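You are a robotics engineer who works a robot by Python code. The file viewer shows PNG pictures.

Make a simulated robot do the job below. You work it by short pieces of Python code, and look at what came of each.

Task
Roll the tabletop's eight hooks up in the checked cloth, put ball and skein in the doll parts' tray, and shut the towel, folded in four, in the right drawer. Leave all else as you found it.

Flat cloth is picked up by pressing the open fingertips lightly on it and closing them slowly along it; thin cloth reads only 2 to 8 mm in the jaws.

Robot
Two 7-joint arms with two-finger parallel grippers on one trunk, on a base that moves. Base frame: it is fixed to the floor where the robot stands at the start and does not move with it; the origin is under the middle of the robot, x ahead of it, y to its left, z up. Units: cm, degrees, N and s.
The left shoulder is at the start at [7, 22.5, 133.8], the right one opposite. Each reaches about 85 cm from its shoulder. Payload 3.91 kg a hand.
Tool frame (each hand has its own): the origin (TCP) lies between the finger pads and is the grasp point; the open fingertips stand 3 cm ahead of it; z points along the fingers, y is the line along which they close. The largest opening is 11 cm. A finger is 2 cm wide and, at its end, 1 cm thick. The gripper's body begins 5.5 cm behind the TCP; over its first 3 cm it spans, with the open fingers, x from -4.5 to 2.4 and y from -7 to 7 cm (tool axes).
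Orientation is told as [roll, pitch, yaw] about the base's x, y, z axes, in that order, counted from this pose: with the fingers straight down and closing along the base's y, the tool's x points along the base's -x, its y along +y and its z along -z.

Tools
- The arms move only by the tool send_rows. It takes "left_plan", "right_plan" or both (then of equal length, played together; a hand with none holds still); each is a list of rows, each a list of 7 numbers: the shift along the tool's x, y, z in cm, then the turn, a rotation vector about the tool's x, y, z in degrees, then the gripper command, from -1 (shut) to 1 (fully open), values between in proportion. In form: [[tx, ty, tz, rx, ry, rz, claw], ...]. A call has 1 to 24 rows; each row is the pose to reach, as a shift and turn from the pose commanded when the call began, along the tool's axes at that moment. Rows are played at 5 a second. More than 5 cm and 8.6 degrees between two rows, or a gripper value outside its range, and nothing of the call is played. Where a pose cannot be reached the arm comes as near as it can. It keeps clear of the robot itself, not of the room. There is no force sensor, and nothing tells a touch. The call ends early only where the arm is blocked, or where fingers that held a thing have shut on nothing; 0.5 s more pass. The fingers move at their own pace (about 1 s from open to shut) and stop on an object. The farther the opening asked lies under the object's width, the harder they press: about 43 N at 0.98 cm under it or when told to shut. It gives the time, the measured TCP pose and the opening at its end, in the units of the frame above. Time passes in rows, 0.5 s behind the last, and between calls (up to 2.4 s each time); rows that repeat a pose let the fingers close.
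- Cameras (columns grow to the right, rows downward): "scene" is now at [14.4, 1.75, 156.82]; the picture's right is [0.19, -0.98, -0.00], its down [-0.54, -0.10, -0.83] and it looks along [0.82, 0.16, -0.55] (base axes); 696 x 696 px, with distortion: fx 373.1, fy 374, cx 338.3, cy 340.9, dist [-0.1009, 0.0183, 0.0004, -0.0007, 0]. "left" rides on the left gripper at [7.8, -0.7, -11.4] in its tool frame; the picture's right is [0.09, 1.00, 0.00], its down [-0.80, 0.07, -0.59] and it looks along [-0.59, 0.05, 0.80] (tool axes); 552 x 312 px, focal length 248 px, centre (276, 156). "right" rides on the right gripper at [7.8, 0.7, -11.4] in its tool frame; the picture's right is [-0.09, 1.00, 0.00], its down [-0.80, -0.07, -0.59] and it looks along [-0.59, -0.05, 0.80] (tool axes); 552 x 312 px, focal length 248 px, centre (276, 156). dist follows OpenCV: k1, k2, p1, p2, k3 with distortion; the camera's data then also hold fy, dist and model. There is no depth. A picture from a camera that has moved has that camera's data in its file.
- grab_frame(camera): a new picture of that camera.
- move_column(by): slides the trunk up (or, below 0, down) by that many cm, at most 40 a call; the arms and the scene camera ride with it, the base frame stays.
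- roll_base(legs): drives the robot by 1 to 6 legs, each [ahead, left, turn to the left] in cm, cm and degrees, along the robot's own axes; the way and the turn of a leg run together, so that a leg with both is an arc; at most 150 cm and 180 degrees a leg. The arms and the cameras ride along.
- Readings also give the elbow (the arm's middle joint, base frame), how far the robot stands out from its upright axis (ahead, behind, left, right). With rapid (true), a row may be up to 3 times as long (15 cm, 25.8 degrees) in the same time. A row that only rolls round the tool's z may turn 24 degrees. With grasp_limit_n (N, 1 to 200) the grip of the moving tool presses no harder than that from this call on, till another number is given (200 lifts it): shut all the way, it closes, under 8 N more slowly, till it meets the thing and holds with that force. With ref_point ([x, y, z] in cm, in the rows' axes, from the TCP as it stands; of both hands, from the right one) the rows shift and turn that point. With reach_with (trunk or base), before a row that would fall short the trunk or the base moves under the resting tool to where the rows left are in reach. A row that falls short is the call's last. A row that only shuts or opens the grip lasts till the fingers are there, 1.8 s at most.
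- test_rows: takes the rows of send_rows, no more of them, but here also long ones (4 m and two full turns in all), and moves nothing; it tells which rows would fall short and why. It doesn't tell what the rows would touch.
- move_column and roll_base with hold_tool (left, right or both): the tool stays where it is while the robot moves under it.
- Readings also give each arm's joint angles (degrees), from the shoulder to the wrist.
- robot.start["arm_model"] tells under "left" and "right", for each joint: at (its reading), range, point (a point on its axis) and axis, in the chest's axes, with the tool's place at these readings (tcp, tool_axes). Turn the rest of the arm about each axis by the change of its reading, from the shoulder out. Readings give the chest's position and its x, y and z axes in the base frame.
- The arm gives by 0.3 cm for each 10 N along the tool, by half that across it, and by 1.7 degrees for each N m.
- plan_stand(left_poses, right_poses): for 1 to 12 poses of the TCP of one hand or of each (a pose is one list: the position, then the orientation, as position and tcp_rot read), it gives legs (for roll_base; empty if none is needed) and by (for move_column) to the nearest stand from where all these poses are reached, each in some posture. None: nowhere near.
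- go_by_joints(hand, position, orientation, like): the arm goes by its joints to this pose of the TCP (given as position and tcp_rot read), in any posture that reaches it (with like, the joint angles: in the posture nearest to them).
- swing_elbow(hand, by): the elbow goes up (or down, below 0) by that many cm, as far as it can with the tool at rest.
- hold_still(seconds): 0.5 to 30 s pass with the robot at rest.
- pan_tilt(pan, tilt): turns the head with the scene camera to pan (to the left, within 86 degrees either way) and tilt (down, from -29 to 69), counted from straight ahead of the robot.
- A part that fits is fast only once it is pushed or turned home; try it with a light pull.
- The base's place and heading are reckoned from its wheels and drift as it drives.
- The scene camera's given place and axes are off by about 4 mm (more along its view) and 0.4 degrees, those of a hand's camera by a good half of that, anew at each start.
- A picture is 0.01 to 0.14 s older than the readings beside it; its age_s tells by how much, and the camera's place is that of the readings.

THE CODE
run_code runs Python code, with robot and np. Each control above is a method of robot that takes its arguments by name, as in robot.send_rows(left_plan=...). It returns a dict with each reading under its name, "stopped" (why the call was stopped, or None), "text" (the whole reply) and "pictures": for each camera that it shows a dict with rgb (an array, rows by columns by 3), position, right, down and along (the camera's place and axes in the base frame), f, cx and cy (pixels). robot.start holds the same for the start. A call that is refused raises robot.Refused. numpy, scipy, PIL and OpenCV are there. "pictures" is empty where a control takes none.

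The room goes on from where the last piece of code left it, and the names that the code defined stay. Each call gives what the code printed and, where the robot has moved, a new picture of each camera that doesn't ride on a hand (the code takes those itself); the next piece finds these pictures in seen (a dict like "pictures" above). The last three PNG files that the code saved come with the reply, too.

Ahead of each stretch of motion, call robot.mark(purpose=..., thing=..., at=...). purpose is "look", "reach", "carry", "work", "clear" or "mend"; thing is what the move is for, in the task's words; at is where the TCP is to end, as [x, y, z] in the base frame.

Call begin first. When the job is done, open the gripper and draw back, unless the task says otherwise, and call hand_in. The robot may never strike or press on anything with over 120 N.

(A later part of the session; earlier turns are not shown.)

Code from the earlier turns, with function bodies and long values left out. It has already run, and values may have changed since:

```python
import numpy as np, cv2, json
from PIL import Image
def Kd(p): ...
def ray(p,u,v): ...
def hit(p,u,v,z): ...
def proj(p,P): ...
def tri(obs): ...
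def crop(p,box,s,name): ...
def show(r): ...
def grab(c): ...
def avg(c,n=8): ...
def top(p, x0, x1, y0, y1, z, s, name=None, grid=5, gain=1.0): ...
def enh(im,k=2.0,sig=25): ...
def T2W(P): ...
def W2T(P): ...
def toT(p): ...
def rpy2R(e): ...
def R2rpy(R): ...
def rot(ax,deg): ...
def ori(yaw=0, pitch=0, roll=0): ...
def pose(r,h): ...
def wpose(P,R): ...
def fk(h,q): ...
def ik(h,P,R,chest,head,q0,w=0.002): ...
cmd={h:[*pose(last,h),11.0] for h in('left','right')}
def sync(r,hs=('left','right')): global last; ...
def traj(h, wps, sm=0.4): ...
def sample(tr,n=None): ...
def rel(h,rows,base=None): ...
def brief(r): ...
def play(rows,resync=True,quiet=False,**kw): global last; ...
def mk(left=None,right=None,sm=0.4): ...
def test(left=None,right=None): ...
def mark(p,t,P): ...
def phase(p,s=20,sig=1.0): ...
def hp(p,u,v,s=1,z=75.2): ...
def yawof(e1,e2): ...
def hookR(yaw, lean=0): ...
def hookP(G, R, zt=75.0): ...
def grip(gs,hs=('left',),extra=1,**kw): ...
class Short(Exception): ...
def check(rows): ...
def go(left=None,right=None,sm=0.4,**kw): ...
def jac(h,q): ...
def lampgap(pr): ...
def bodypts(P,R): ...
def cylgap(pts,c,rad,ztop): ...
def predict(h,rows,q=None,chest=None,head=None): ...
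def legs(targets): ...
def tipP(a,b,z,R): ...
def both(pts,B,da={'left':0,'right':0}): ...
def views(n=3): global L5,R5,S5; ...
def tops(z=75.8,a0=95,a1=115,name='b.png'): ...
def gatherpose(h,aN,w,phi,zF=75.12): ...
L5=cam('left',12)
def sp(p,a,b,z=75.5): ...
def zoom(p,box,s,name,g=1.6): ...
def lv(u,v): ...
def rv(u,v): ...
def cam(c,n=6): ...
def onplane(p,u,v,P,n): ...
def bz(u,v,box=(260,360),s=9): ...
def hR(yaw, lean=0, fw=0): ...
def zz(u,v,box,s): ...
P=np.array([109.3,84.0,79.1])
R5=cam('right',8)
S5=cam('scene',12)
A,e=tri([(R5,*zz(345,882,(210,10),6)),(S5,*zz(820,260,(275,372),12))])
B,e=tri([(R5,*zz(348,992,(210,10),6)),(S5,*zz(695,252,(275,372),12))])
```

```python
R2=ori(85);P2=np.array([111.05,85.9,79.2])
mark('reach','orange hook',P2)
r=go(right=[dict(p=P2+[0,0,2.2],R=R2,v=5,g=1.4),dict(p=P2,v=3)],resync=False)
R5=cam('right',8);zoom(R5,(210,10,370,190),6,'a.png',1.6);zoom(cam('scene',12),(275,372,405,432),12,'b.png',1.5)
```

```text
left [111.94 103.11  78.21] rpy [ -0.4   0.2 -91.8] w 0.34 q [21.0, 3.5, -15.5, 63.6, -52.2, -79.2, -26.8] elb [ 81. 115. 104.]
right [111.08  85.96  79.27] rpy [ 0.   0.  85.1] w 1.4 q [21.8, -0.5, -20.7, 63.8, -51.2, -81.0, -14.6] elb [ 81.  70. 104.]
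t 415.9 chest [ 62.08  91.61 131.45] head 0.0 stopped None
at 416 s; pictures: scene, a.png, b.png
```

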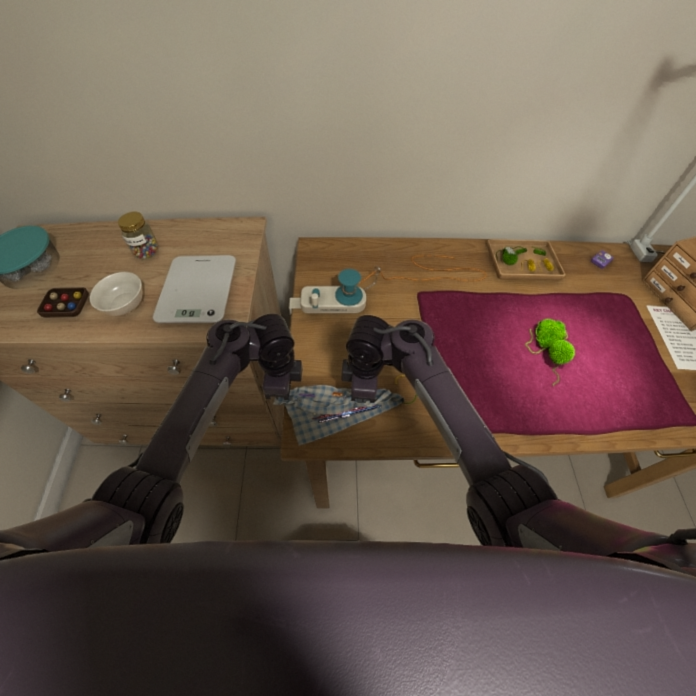

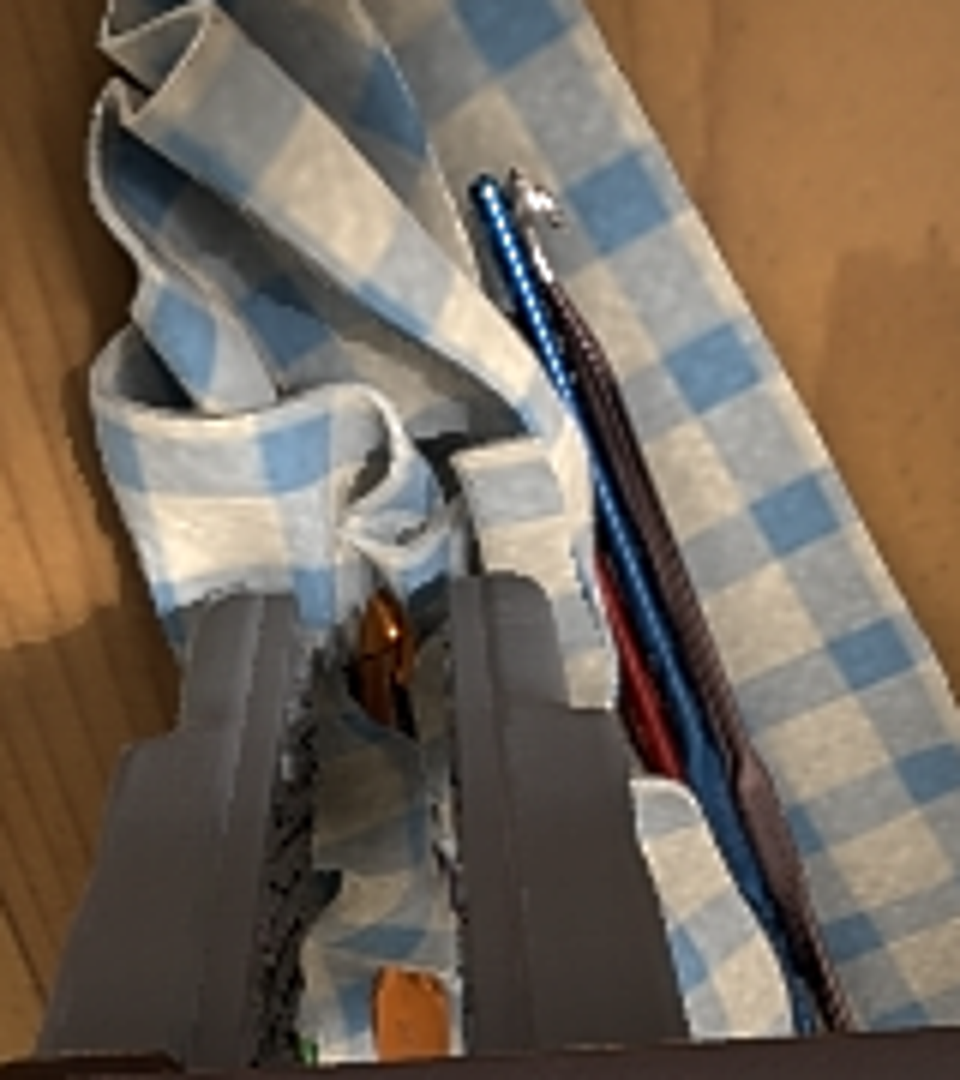

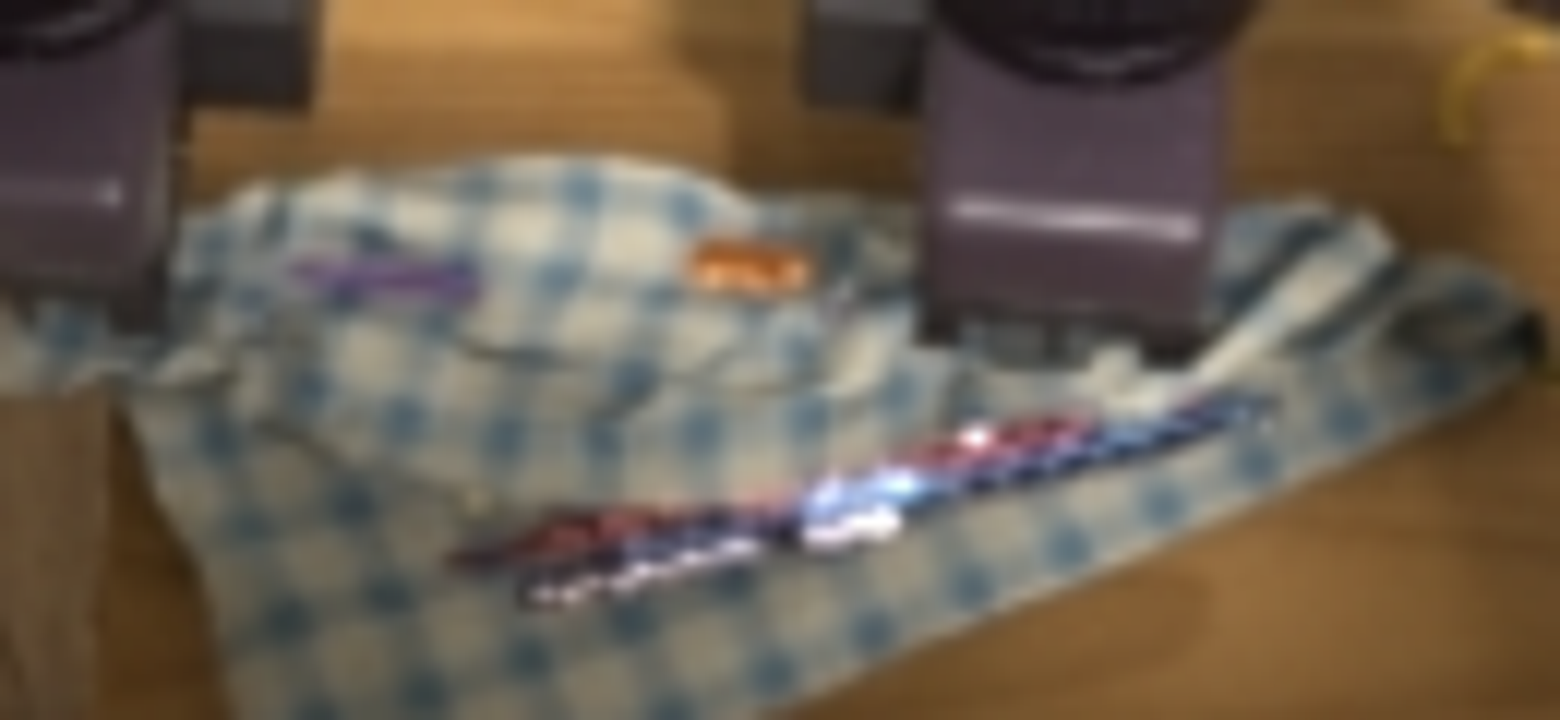

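```python
S5=cam('scene',12)
A,e=tri([(R5,*zz(410,970,(210,10),6)),(S5,*zz(812,270,(275,372),12))]);print(A,e)
for z in(75.6,76,76.5,77,77.5):
    H=hit(R5,*zz(383,592,(210,10),6),z);print(z,H.round(2),np.linalg.norm(H-A).round(2),hit(R5,*zz(385,720,(210,10),6),z).round(2))
```

```text
[111.37  90.13  76.39] [0.10974305694036383, 0.10974305694038122]
75.6 [110.96  85.46  75.6 ] 4.76 [111.23  87.06  75.6 ]
76 [110.92  85.27  76.  ] 4.9 [111.18  86.83  76.  ]
76.5 [110.87  85.03  76.5 ] 5.13 [111.13  86.54  76.5 ]
77 [110.83  84.8   77.  ] 5.4 [111.07  86.26  77.  ]
77.5 [110.78  84.56  77.5 ] 5.71 [111.01  85.97  77.5 ]
at 416 s; pictures: none, as the robot has not moved
```

```python
P2=np.array([111.05,85.9,78.65])
mark('reach','orange hook',P2)
r=go(right=[dict(p=P2,v=2)],resync=False)
R5=cam('right',8);zoom(R5,(210,10,370,190),5,'a.png',1.8)
for z in(75.6,76,76.5):
    pass
r=grip([0.9,0.4,0],hs=('right',),extra=3,grasp_limit_n=40)
R6=cam('right',8);zoom(R6,(210,10,370,190),5,'b.png',1.8)
Image.fromarray(np.hstack([np.array(Image.open('a.png')),np.array(Image.open('b.png'))])).save('a.png')
zoom(cam('scene',12),(275,372,405,432),12,'b.png',1.5)
```

```text
left [111.91 103.11  78.21] rpy [ -0.3   0.2 -91.8] w 0.34 q [21.0, 3.5, -15.6, 63.5, -52.1, -79.1, -26.9] elb [ 81. 115. 104.]
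right [111.1   86.    79.03] rpy [ 0.   0.  85.2] w 1.4 q [22.1, -0.3, -21.3, 63.1, -50.8, -80.2, -14.8] elb [ 82.  70. 104.]
t 416.9 chest [ 62.    91.62 131.46] head 0.0 stopped None
left [111.92 103.13  78.21] rpy [ -0.4   0.2 -91.8] w 0.34 q [21.1, 3.5, -15.6, 63.4, -52.1, -79.1, -26.9] elb [ 81. 115. 104.]
right [111.07  85.97  79.02] rpy [ 0.  -0.4 85.1] w 0.0 q [22.0, -0.3, -20.9, 63.2, -51.0, -80.0, -14.9] elb [ 82.  70. 104.]
t 420.2 chest [ 61.98  91.63 131.45] head 0.0 stopped None
at 420 s; pictures: scene, a.png, b.png
```

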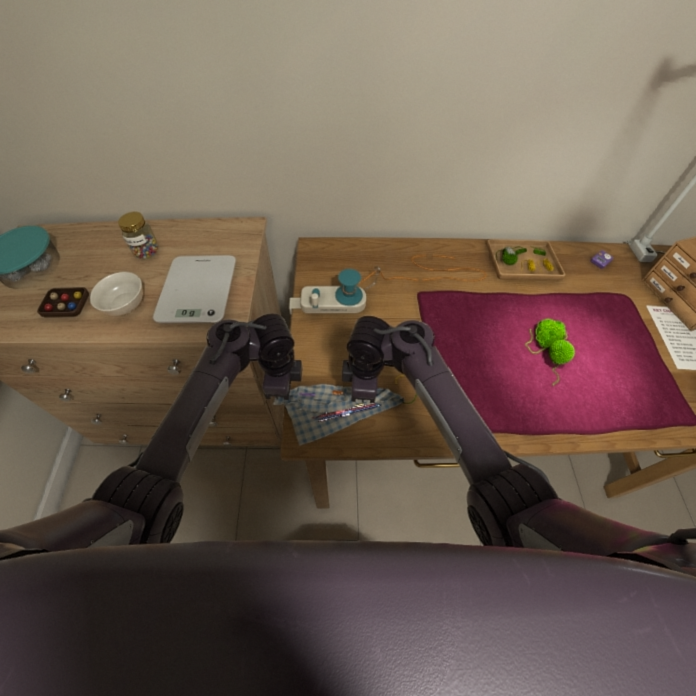

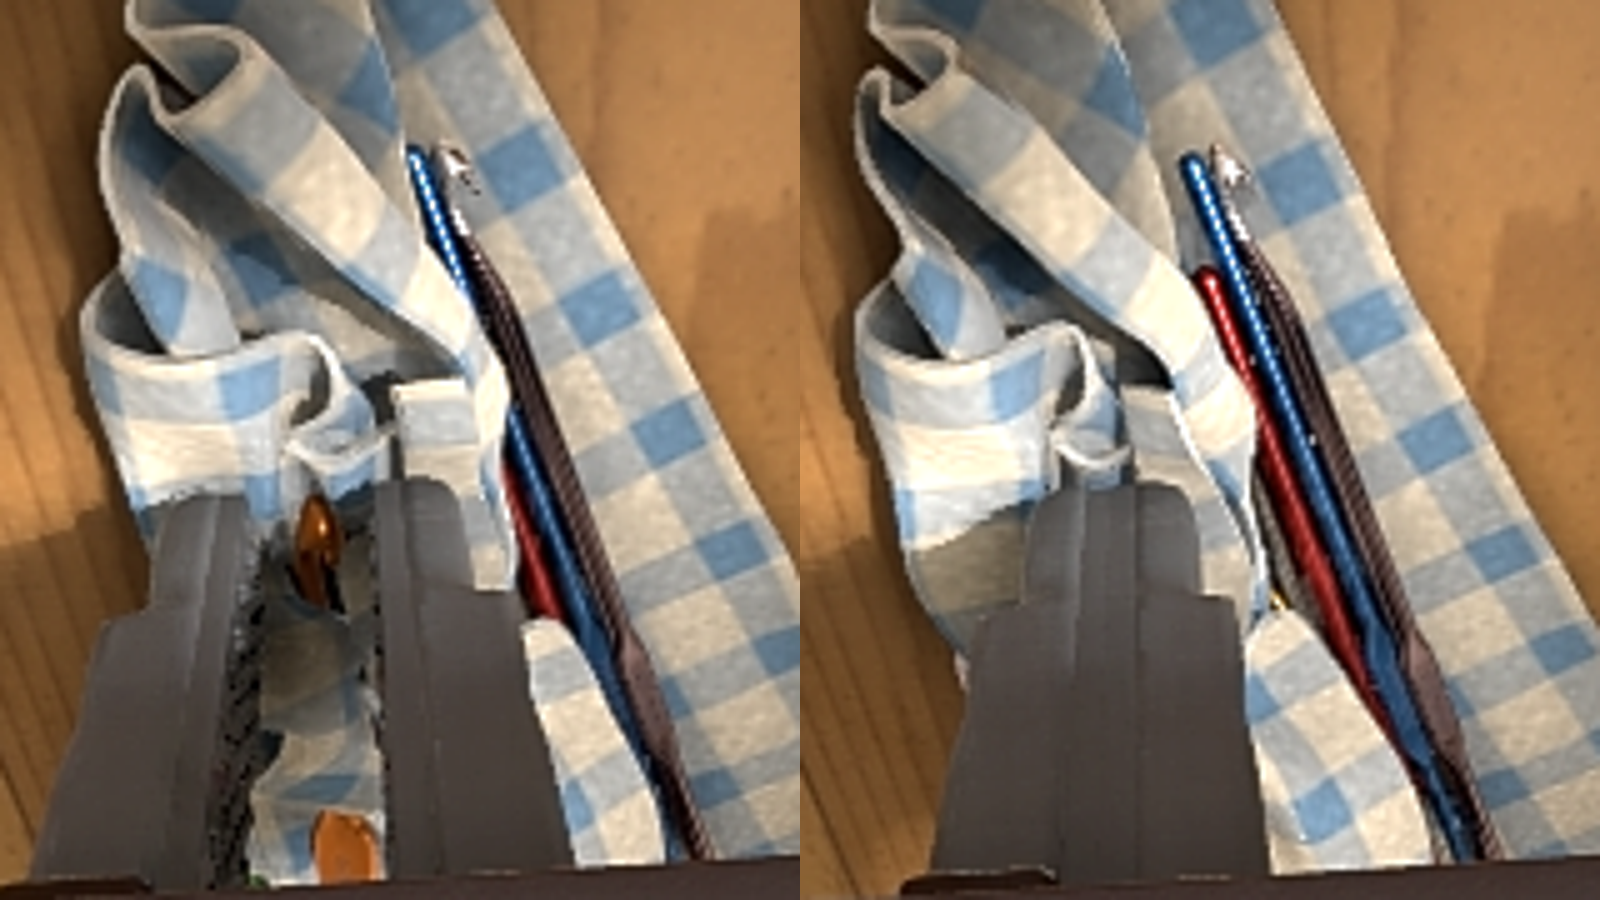

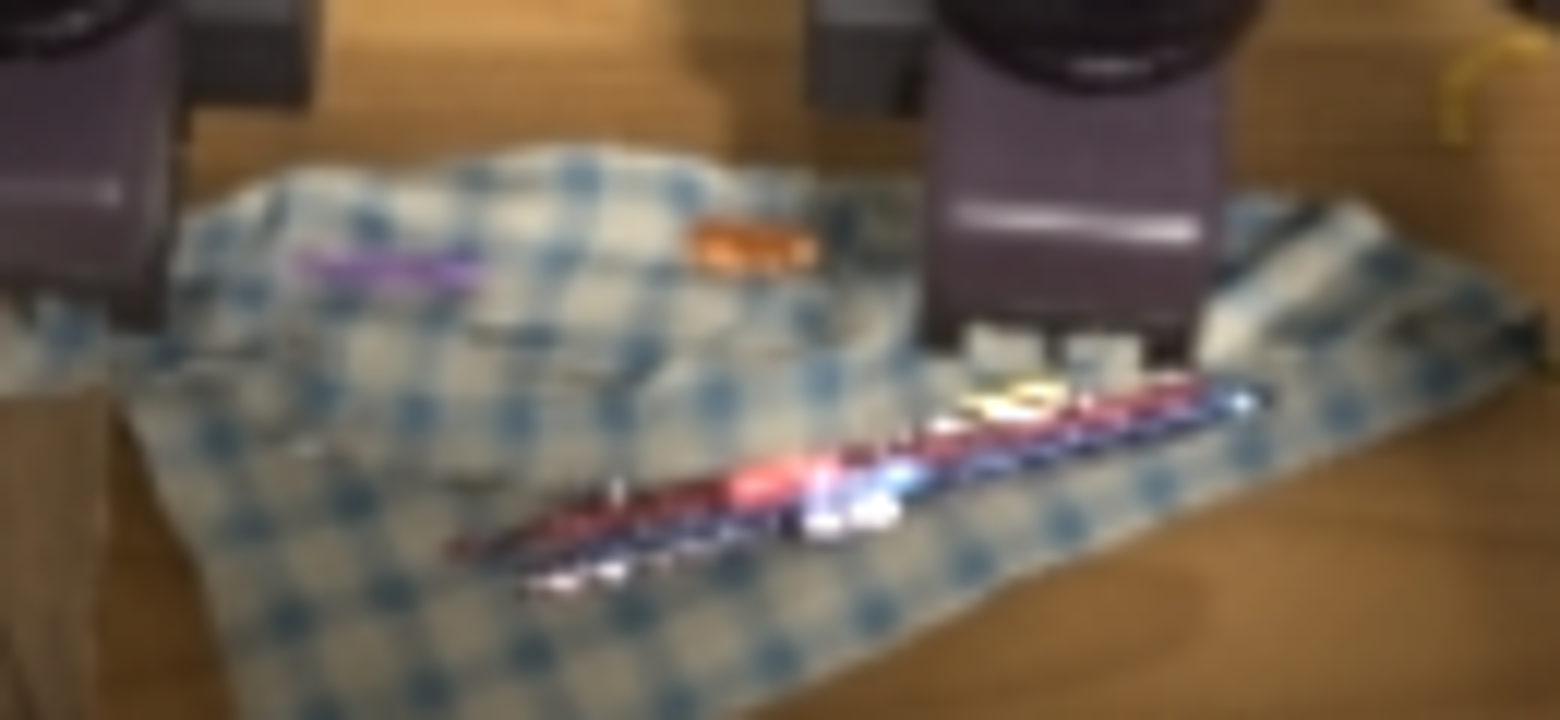

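```python
P2=np.array([109.0,79.0,82.0]);mark('mend','checked cloth',P2)
r=go(right=[dict(p=[111.0,85.5,82.2],v=6),dict(p=P2,R=ori(108),v=10,g=2.6)],resync=False)
views();Image.fromarray(np.hstack([top(S5,98,118,70,90,75.3,38,grid=1,gain=1.5),top(R5,98,118,70,90,75.3,38,grid=1,gain=1.4)])).save('b.png')
```

```text
left [111.94 103.14  78.21] rpy [ -0.4   0.2 -91.8] w 0.34 q [21.0, 3.5, -15.5, 63.6, -52.2, -79.2, -26.9] elb [ 81. 115. 104.]
right [108.98  79.05  82.03] rpy [ -0.1  -0.3 108.2] w 2.6 q [14.1, -1.6, -3.1, 76.2, -69.0, -90.6, -35.8] elb [ 78.  70. 103.]
t 422.4 chest [ 62.06  91.59 131.45] head 0.0 stopped None
at 422 s; pictures: scene, a.png, c.png, b.png
```

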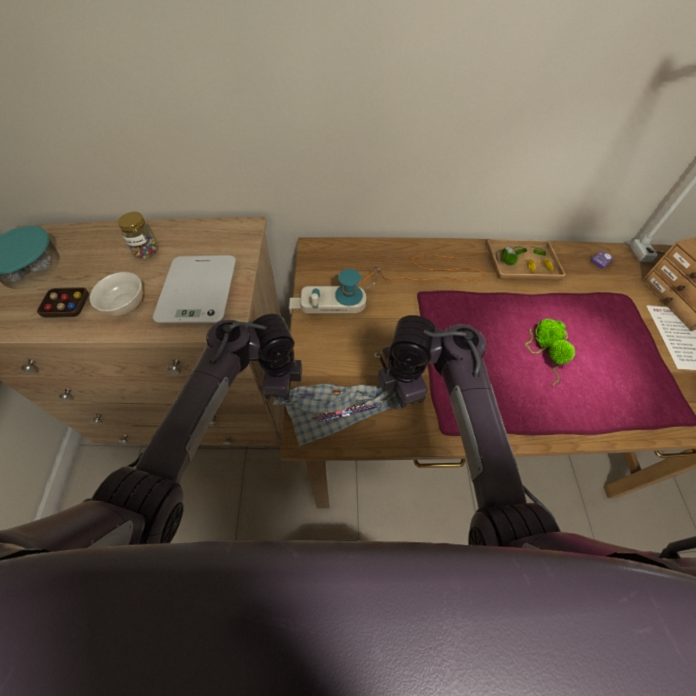

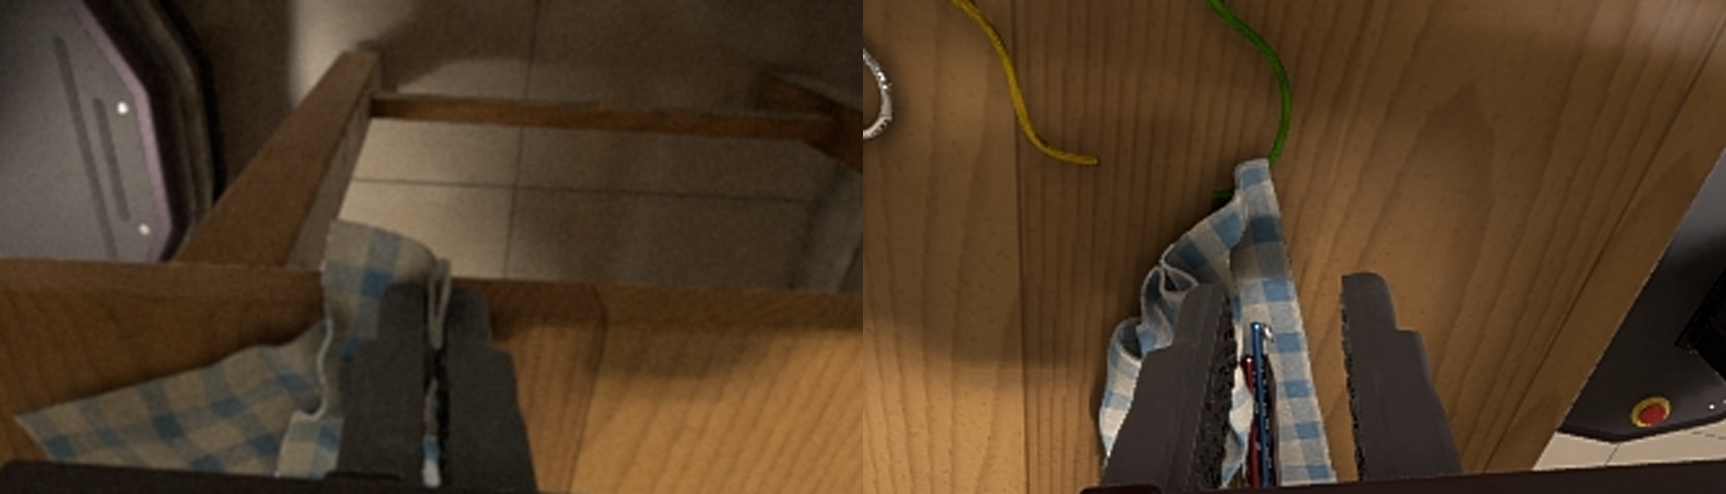

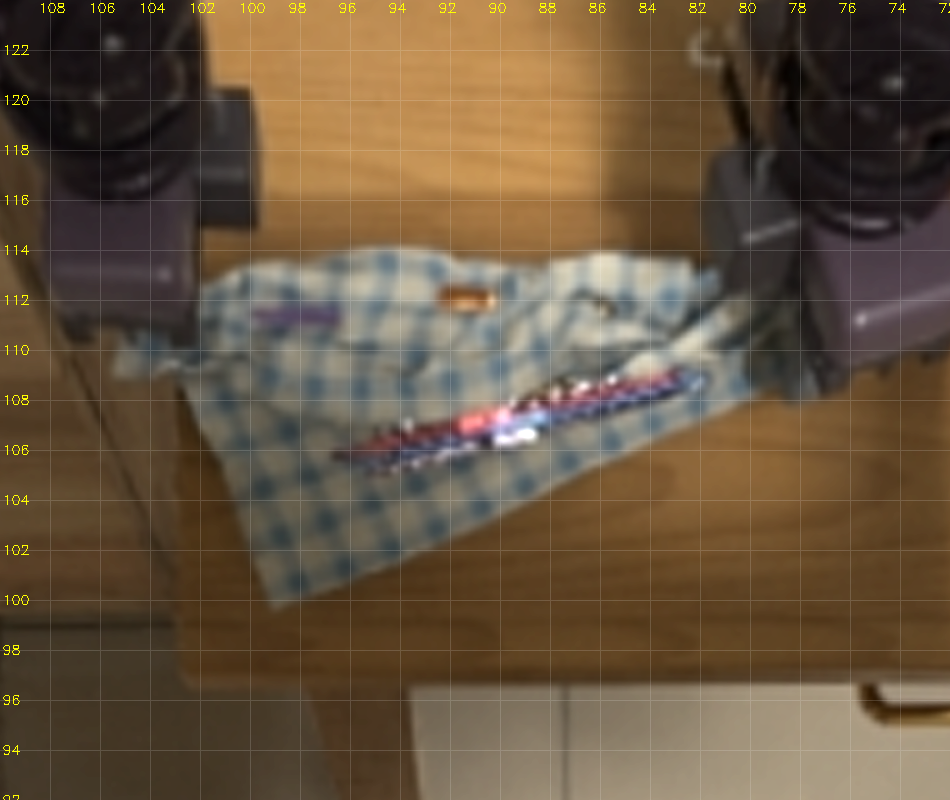

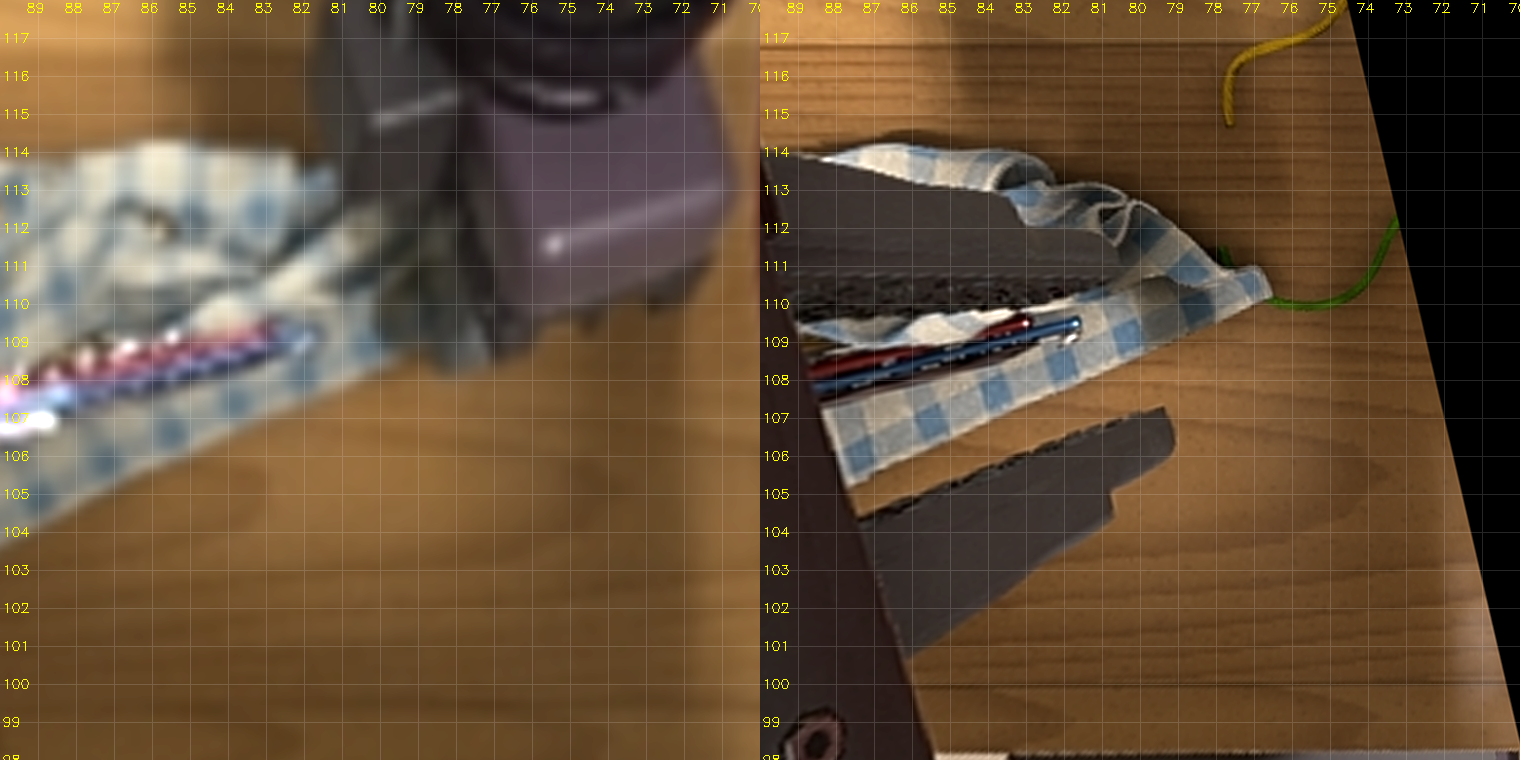

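```python
R2=ori(112);P2=np.array([109.6,79.3,78.02]);mark('mend','checked cloth',P2)
r=go(right=[dict(p=P2+[0,0,2],R=R2,v=6,g=2.2),dict(p=P2,v=3)],resync=False,quiet=True)
r=grip([1.7,1.2,0.6,0],hs=('right',),extra=3,grasp_limit_n=25)
if 0.05<r['right_width']<0.9:
    P=np.array([101.5,79.6,78.7]);mark('mend','checked cloth',P)
    r=go(right=[dict(p=P2+[-0.5,0,0.9],v=3),dict(p=P,R=ori(96,-4),v=4)],resync=False)
views();zoom(cam('scene',12),(275,372,415,452),11,'b.png',1.5)
```

```text
left [111.94 103.13  78.21] rpy [ -0.4   0.2 -91.8] w 0.34 q [21.1, 3.5, -15.6, 63.5, -52.1, -79.2, -26.9] elb [ 81. 115. 104.]
right [109.7   79.36  78.25] rpy [ -0.3  -0.2 112.2] w 0.19 q [17.8, 6.0, -15.8, 68.7, -60.5, -77.9, -38.7] elb [ 80.  66. 104.]
t 426.7 chest [ 62.03  91.6  131.45] head 0.0 stopped None
left [111.94 103.12  78.21] rpy [ -0.4   0.2 -91.9] w 0.34 q [21.1, 3.5, -15.6, 63.4, -52.1, -79.2, -26.9] elb [ 81. 115. 104.]
right [101.48  79.63  78.73] rpy [-3.9  0.3 96.1] w 0.19 q [-0.4, 10.0, -17.1, 91.5, -55.2, -79.9, -23.3] elb [ 70.  64. 102.]
t 429.8 chest [ 62.01  91.59 131.45] head 0.0 stopped None
at 430 s; pictures: scene, a.png, c.png, b.png
```

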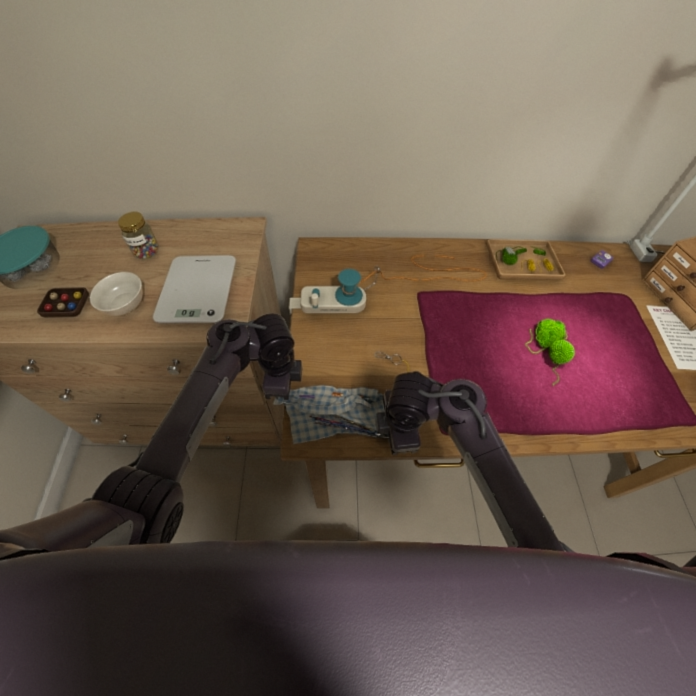

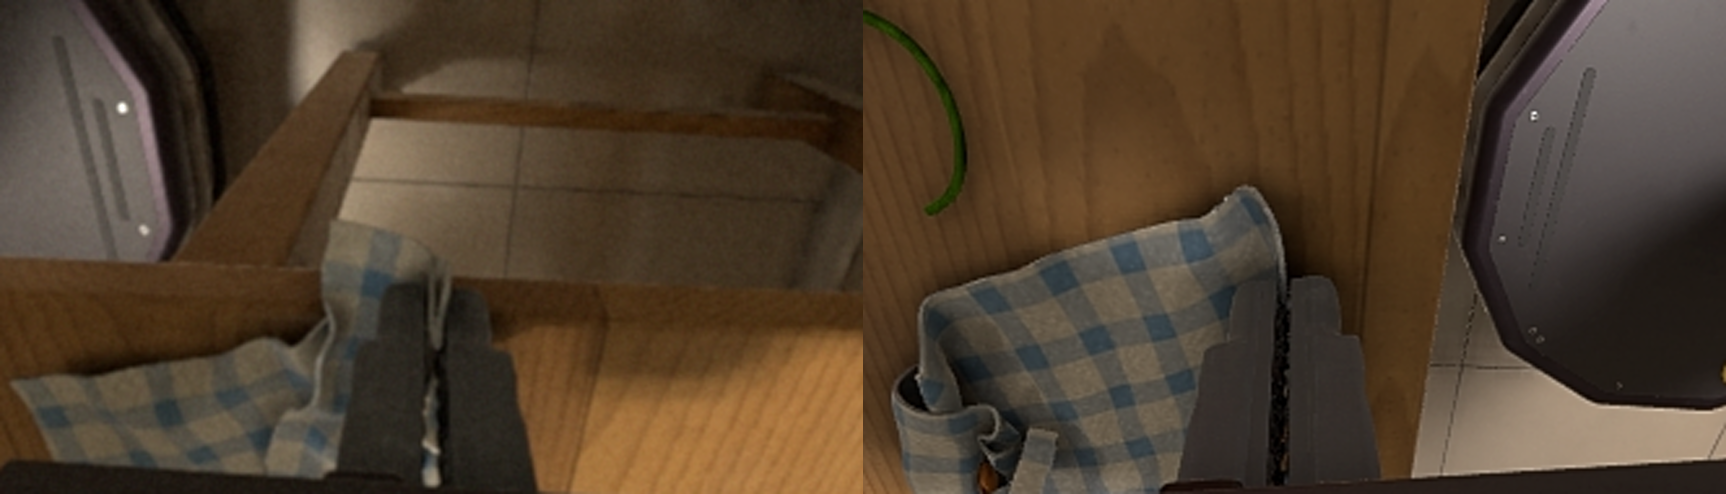

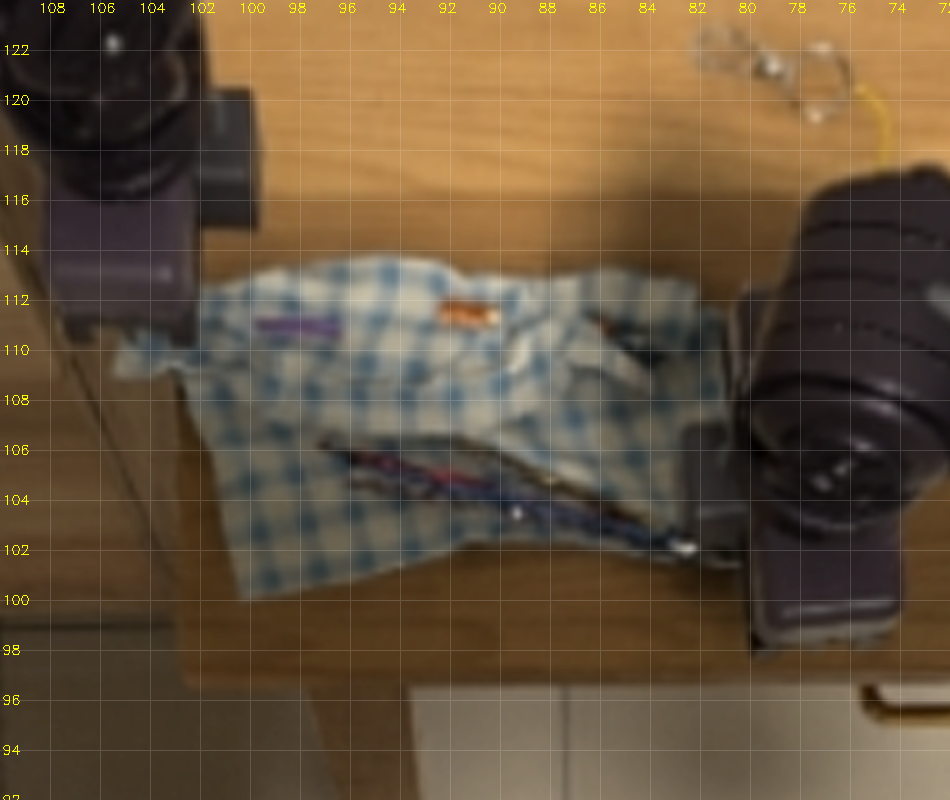

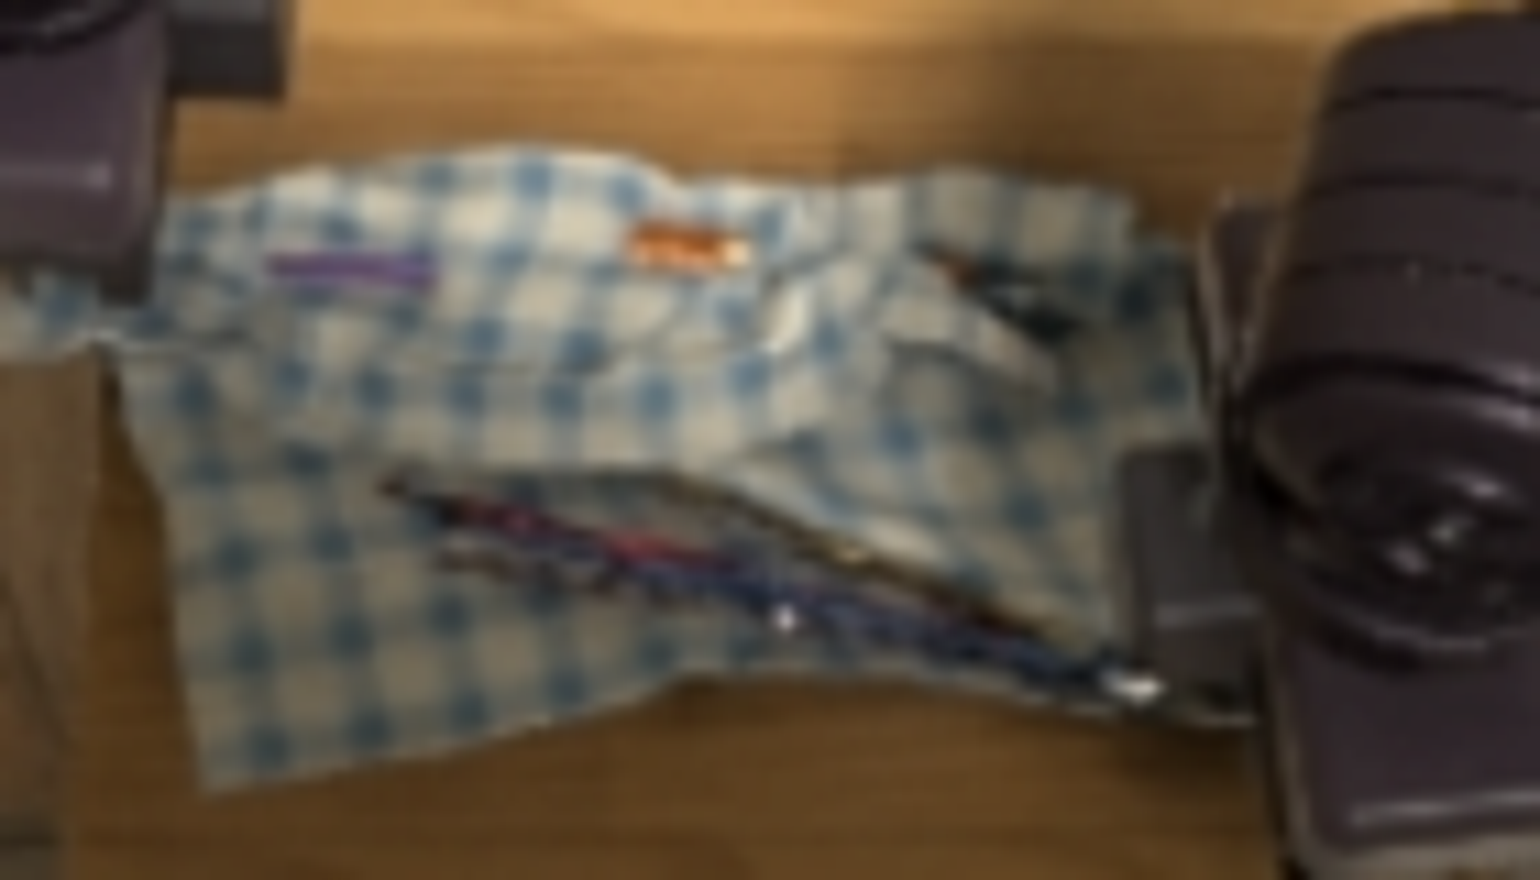

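```python
mark('mend','checked cloth',[110,103.5,82])
r=grip([1.2,2.2],extra=2,quiet=True)
r=go(left=[dict(p=cmd['left'][0]+[0,0,3.4],v=6),dict(p=[109.8,103.6,82.0],R=hookR(-90),v=6,g=3.0)],resync=False)
views();Image.fromarray(np.hstack([top(S5,98,118,90,110,76,38,grid=1,gain=1.5),top(L5,98,118,90,110,76,38,grid=1,gain=1.7)])).save('b.png')
```

```text
left [109.72 103.83  81.99] rpy [ -0.2   0.5 -90. ] w 3.01 q [14.4, -1.5, -5.1, 75.9, -60.6, -90.8, -24.2] elb [ 78. 113. 103.]
right [101.52  79.62  78.74] rpy [-3.9  0.3 96.1] w 0.19 q [-0.4, 10.0, -17.0, 91.5, -55.3, -80.0, -23.3] elb [ 70.  65. 102.]
t 437.7 chest [ 62.02  91.59 131.45] head 0.0 stopped None
at 438 s; pictures: scene, a.png, c.png, b.png
```

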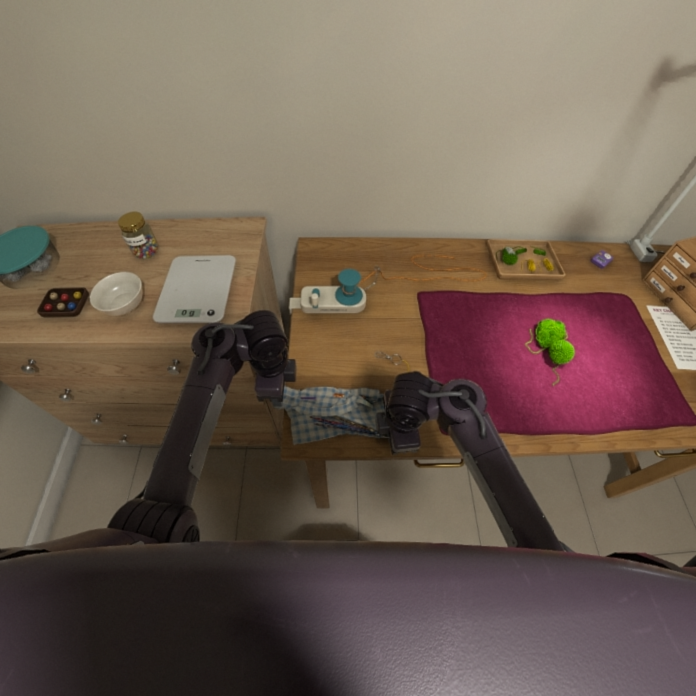

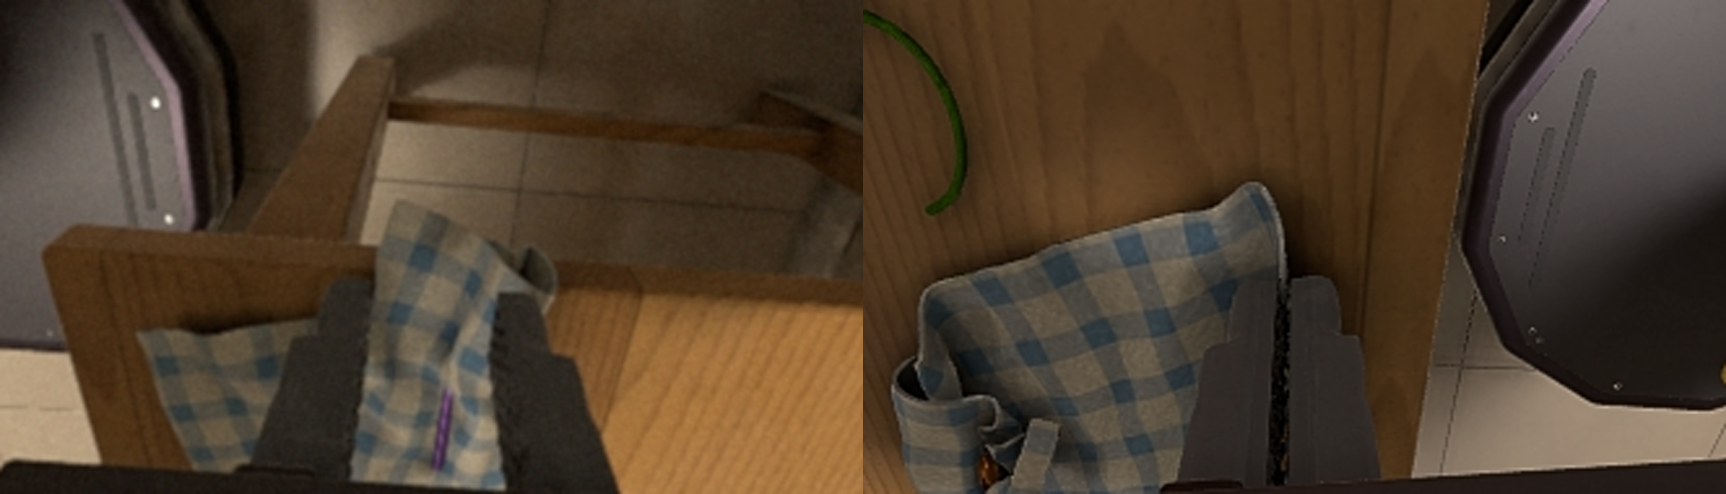

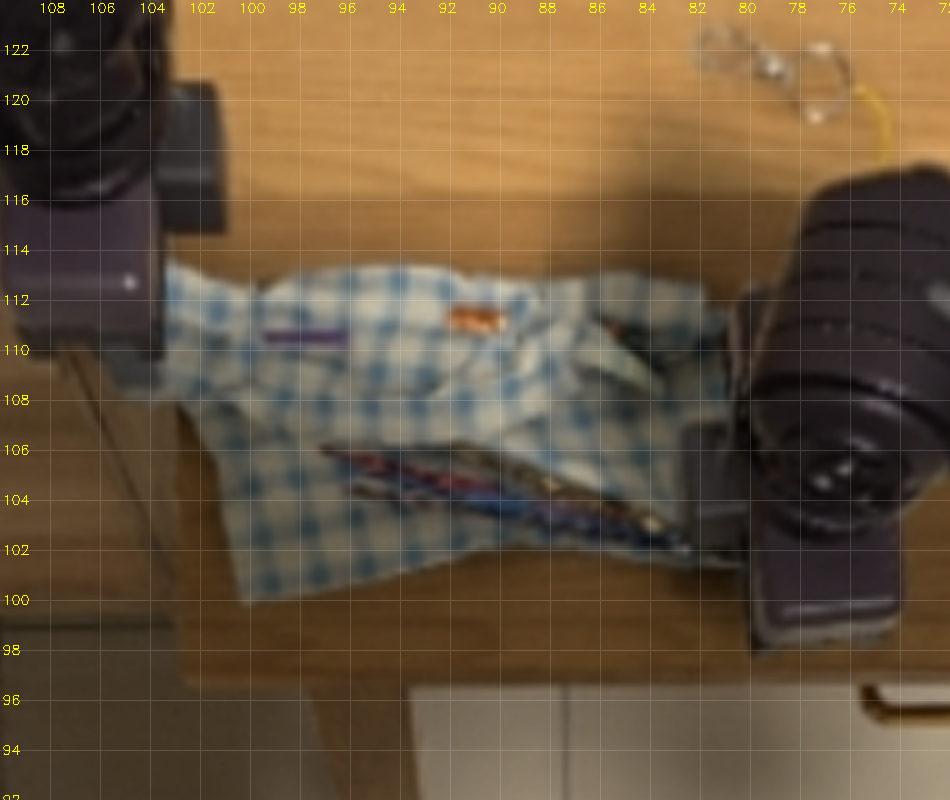

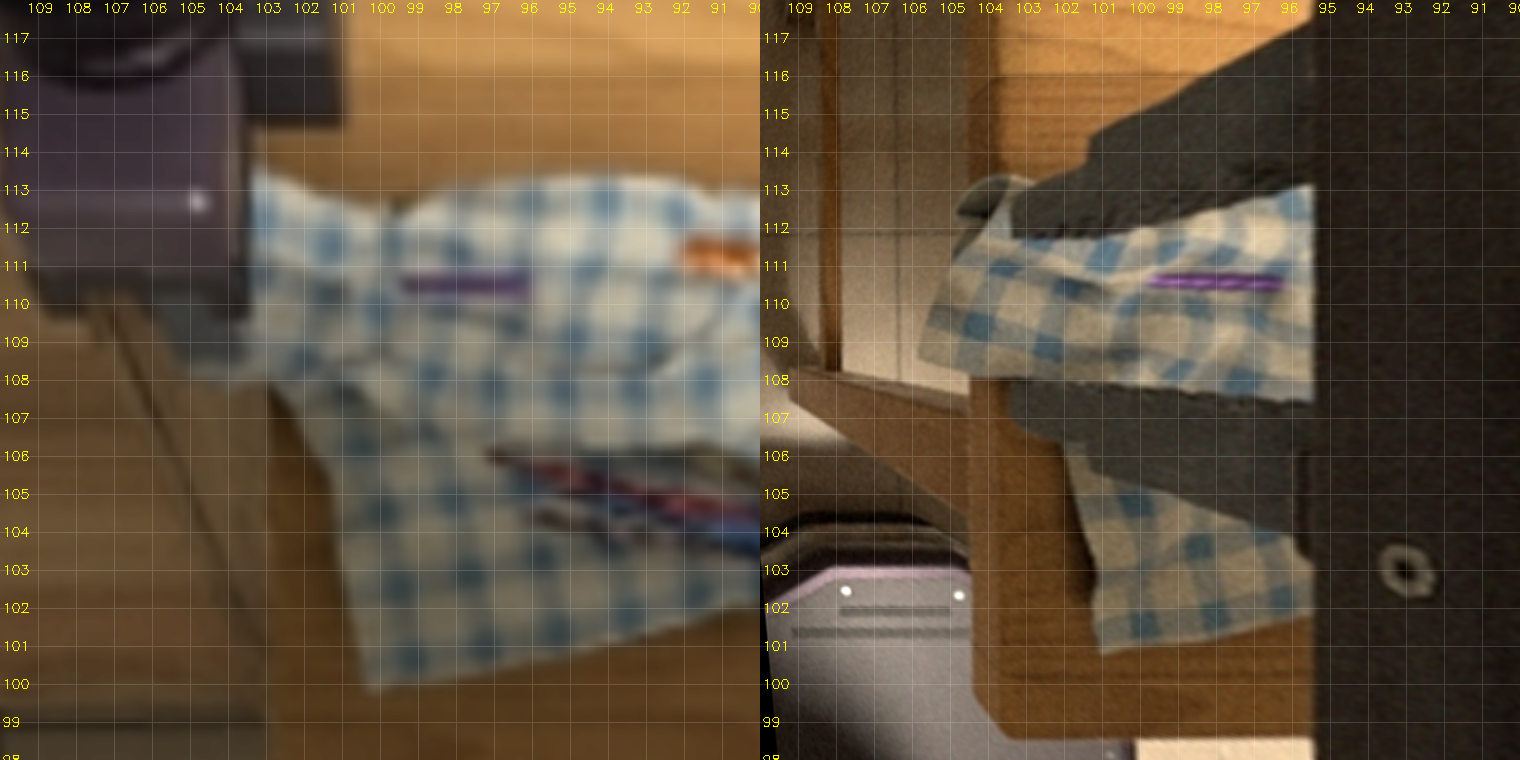

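```python
R2=hookR(-90);P2=np.array([109.1,104.25,78.2]);mark('mend','checked cloth',P2)
r=go(left=[dict(p=P2+[0,0,2],R=R2,v=6,g=2.5),dict(p=P2,v=3)],resync=False,quiet=True)
r=grip([1.8,1.2,0.6,0],extra=3,grasp_limit_n=30)
if 0.05<r['left_width']<0.9:
    P=np.array([115.5,103.3,82.0]);mark('mend','checked cloth',P)
    r=go(left=[dict(p=[110.2,104,81.2],v=5),dict(p=[113,103.6,82.5],v=5),dict(p=P,R=ori(-90,-10),v=4)],resync=False)
views();zoom(cam('scene',12),(265,362,415,452),10,'b.png',1.5)
```

```text
left [109.02 104.47  78.18] rpy [ -0.4   0.1 -89.6] w 0.19 q [14.5, 4.3, -12.3, 71.5, -55.4, -81.4, -23.8] elb [ 78. 116. 103.]
right [101.51  79.62  78.73] rpy [-3.9  0.4 96.1] w 0.19 q [-0.4, 10.0, -17.0, 91.5, -55.2, -80.0, -23.3] elb [ 70.  64. 102.]
t 447.5 chest [ 62.03  91.61 131.45] head 0.0 stopped None
left [115.48 103.5   81.99] rpy [  9.8   0.5 -89.9] w 0.19 q [21.5, 8.0, -20.5, 71.8, -48.5, -75.3, -23.7] elb [ 81. 118. 104.]
right [101.51  79.62  78.73] rpy [-3.9  0.4 96.1] w 0.19 q [-0.4, 10.0, -17.0, 91.6, -55.3, -80.0, -23.3] elb [ 70.  64. 102.]
t 450.5 chest [ 62.06  91.6  131.45] head 0.0 stopped None
at 451 s; pictures: scene, a.png, c.png, b.png
```

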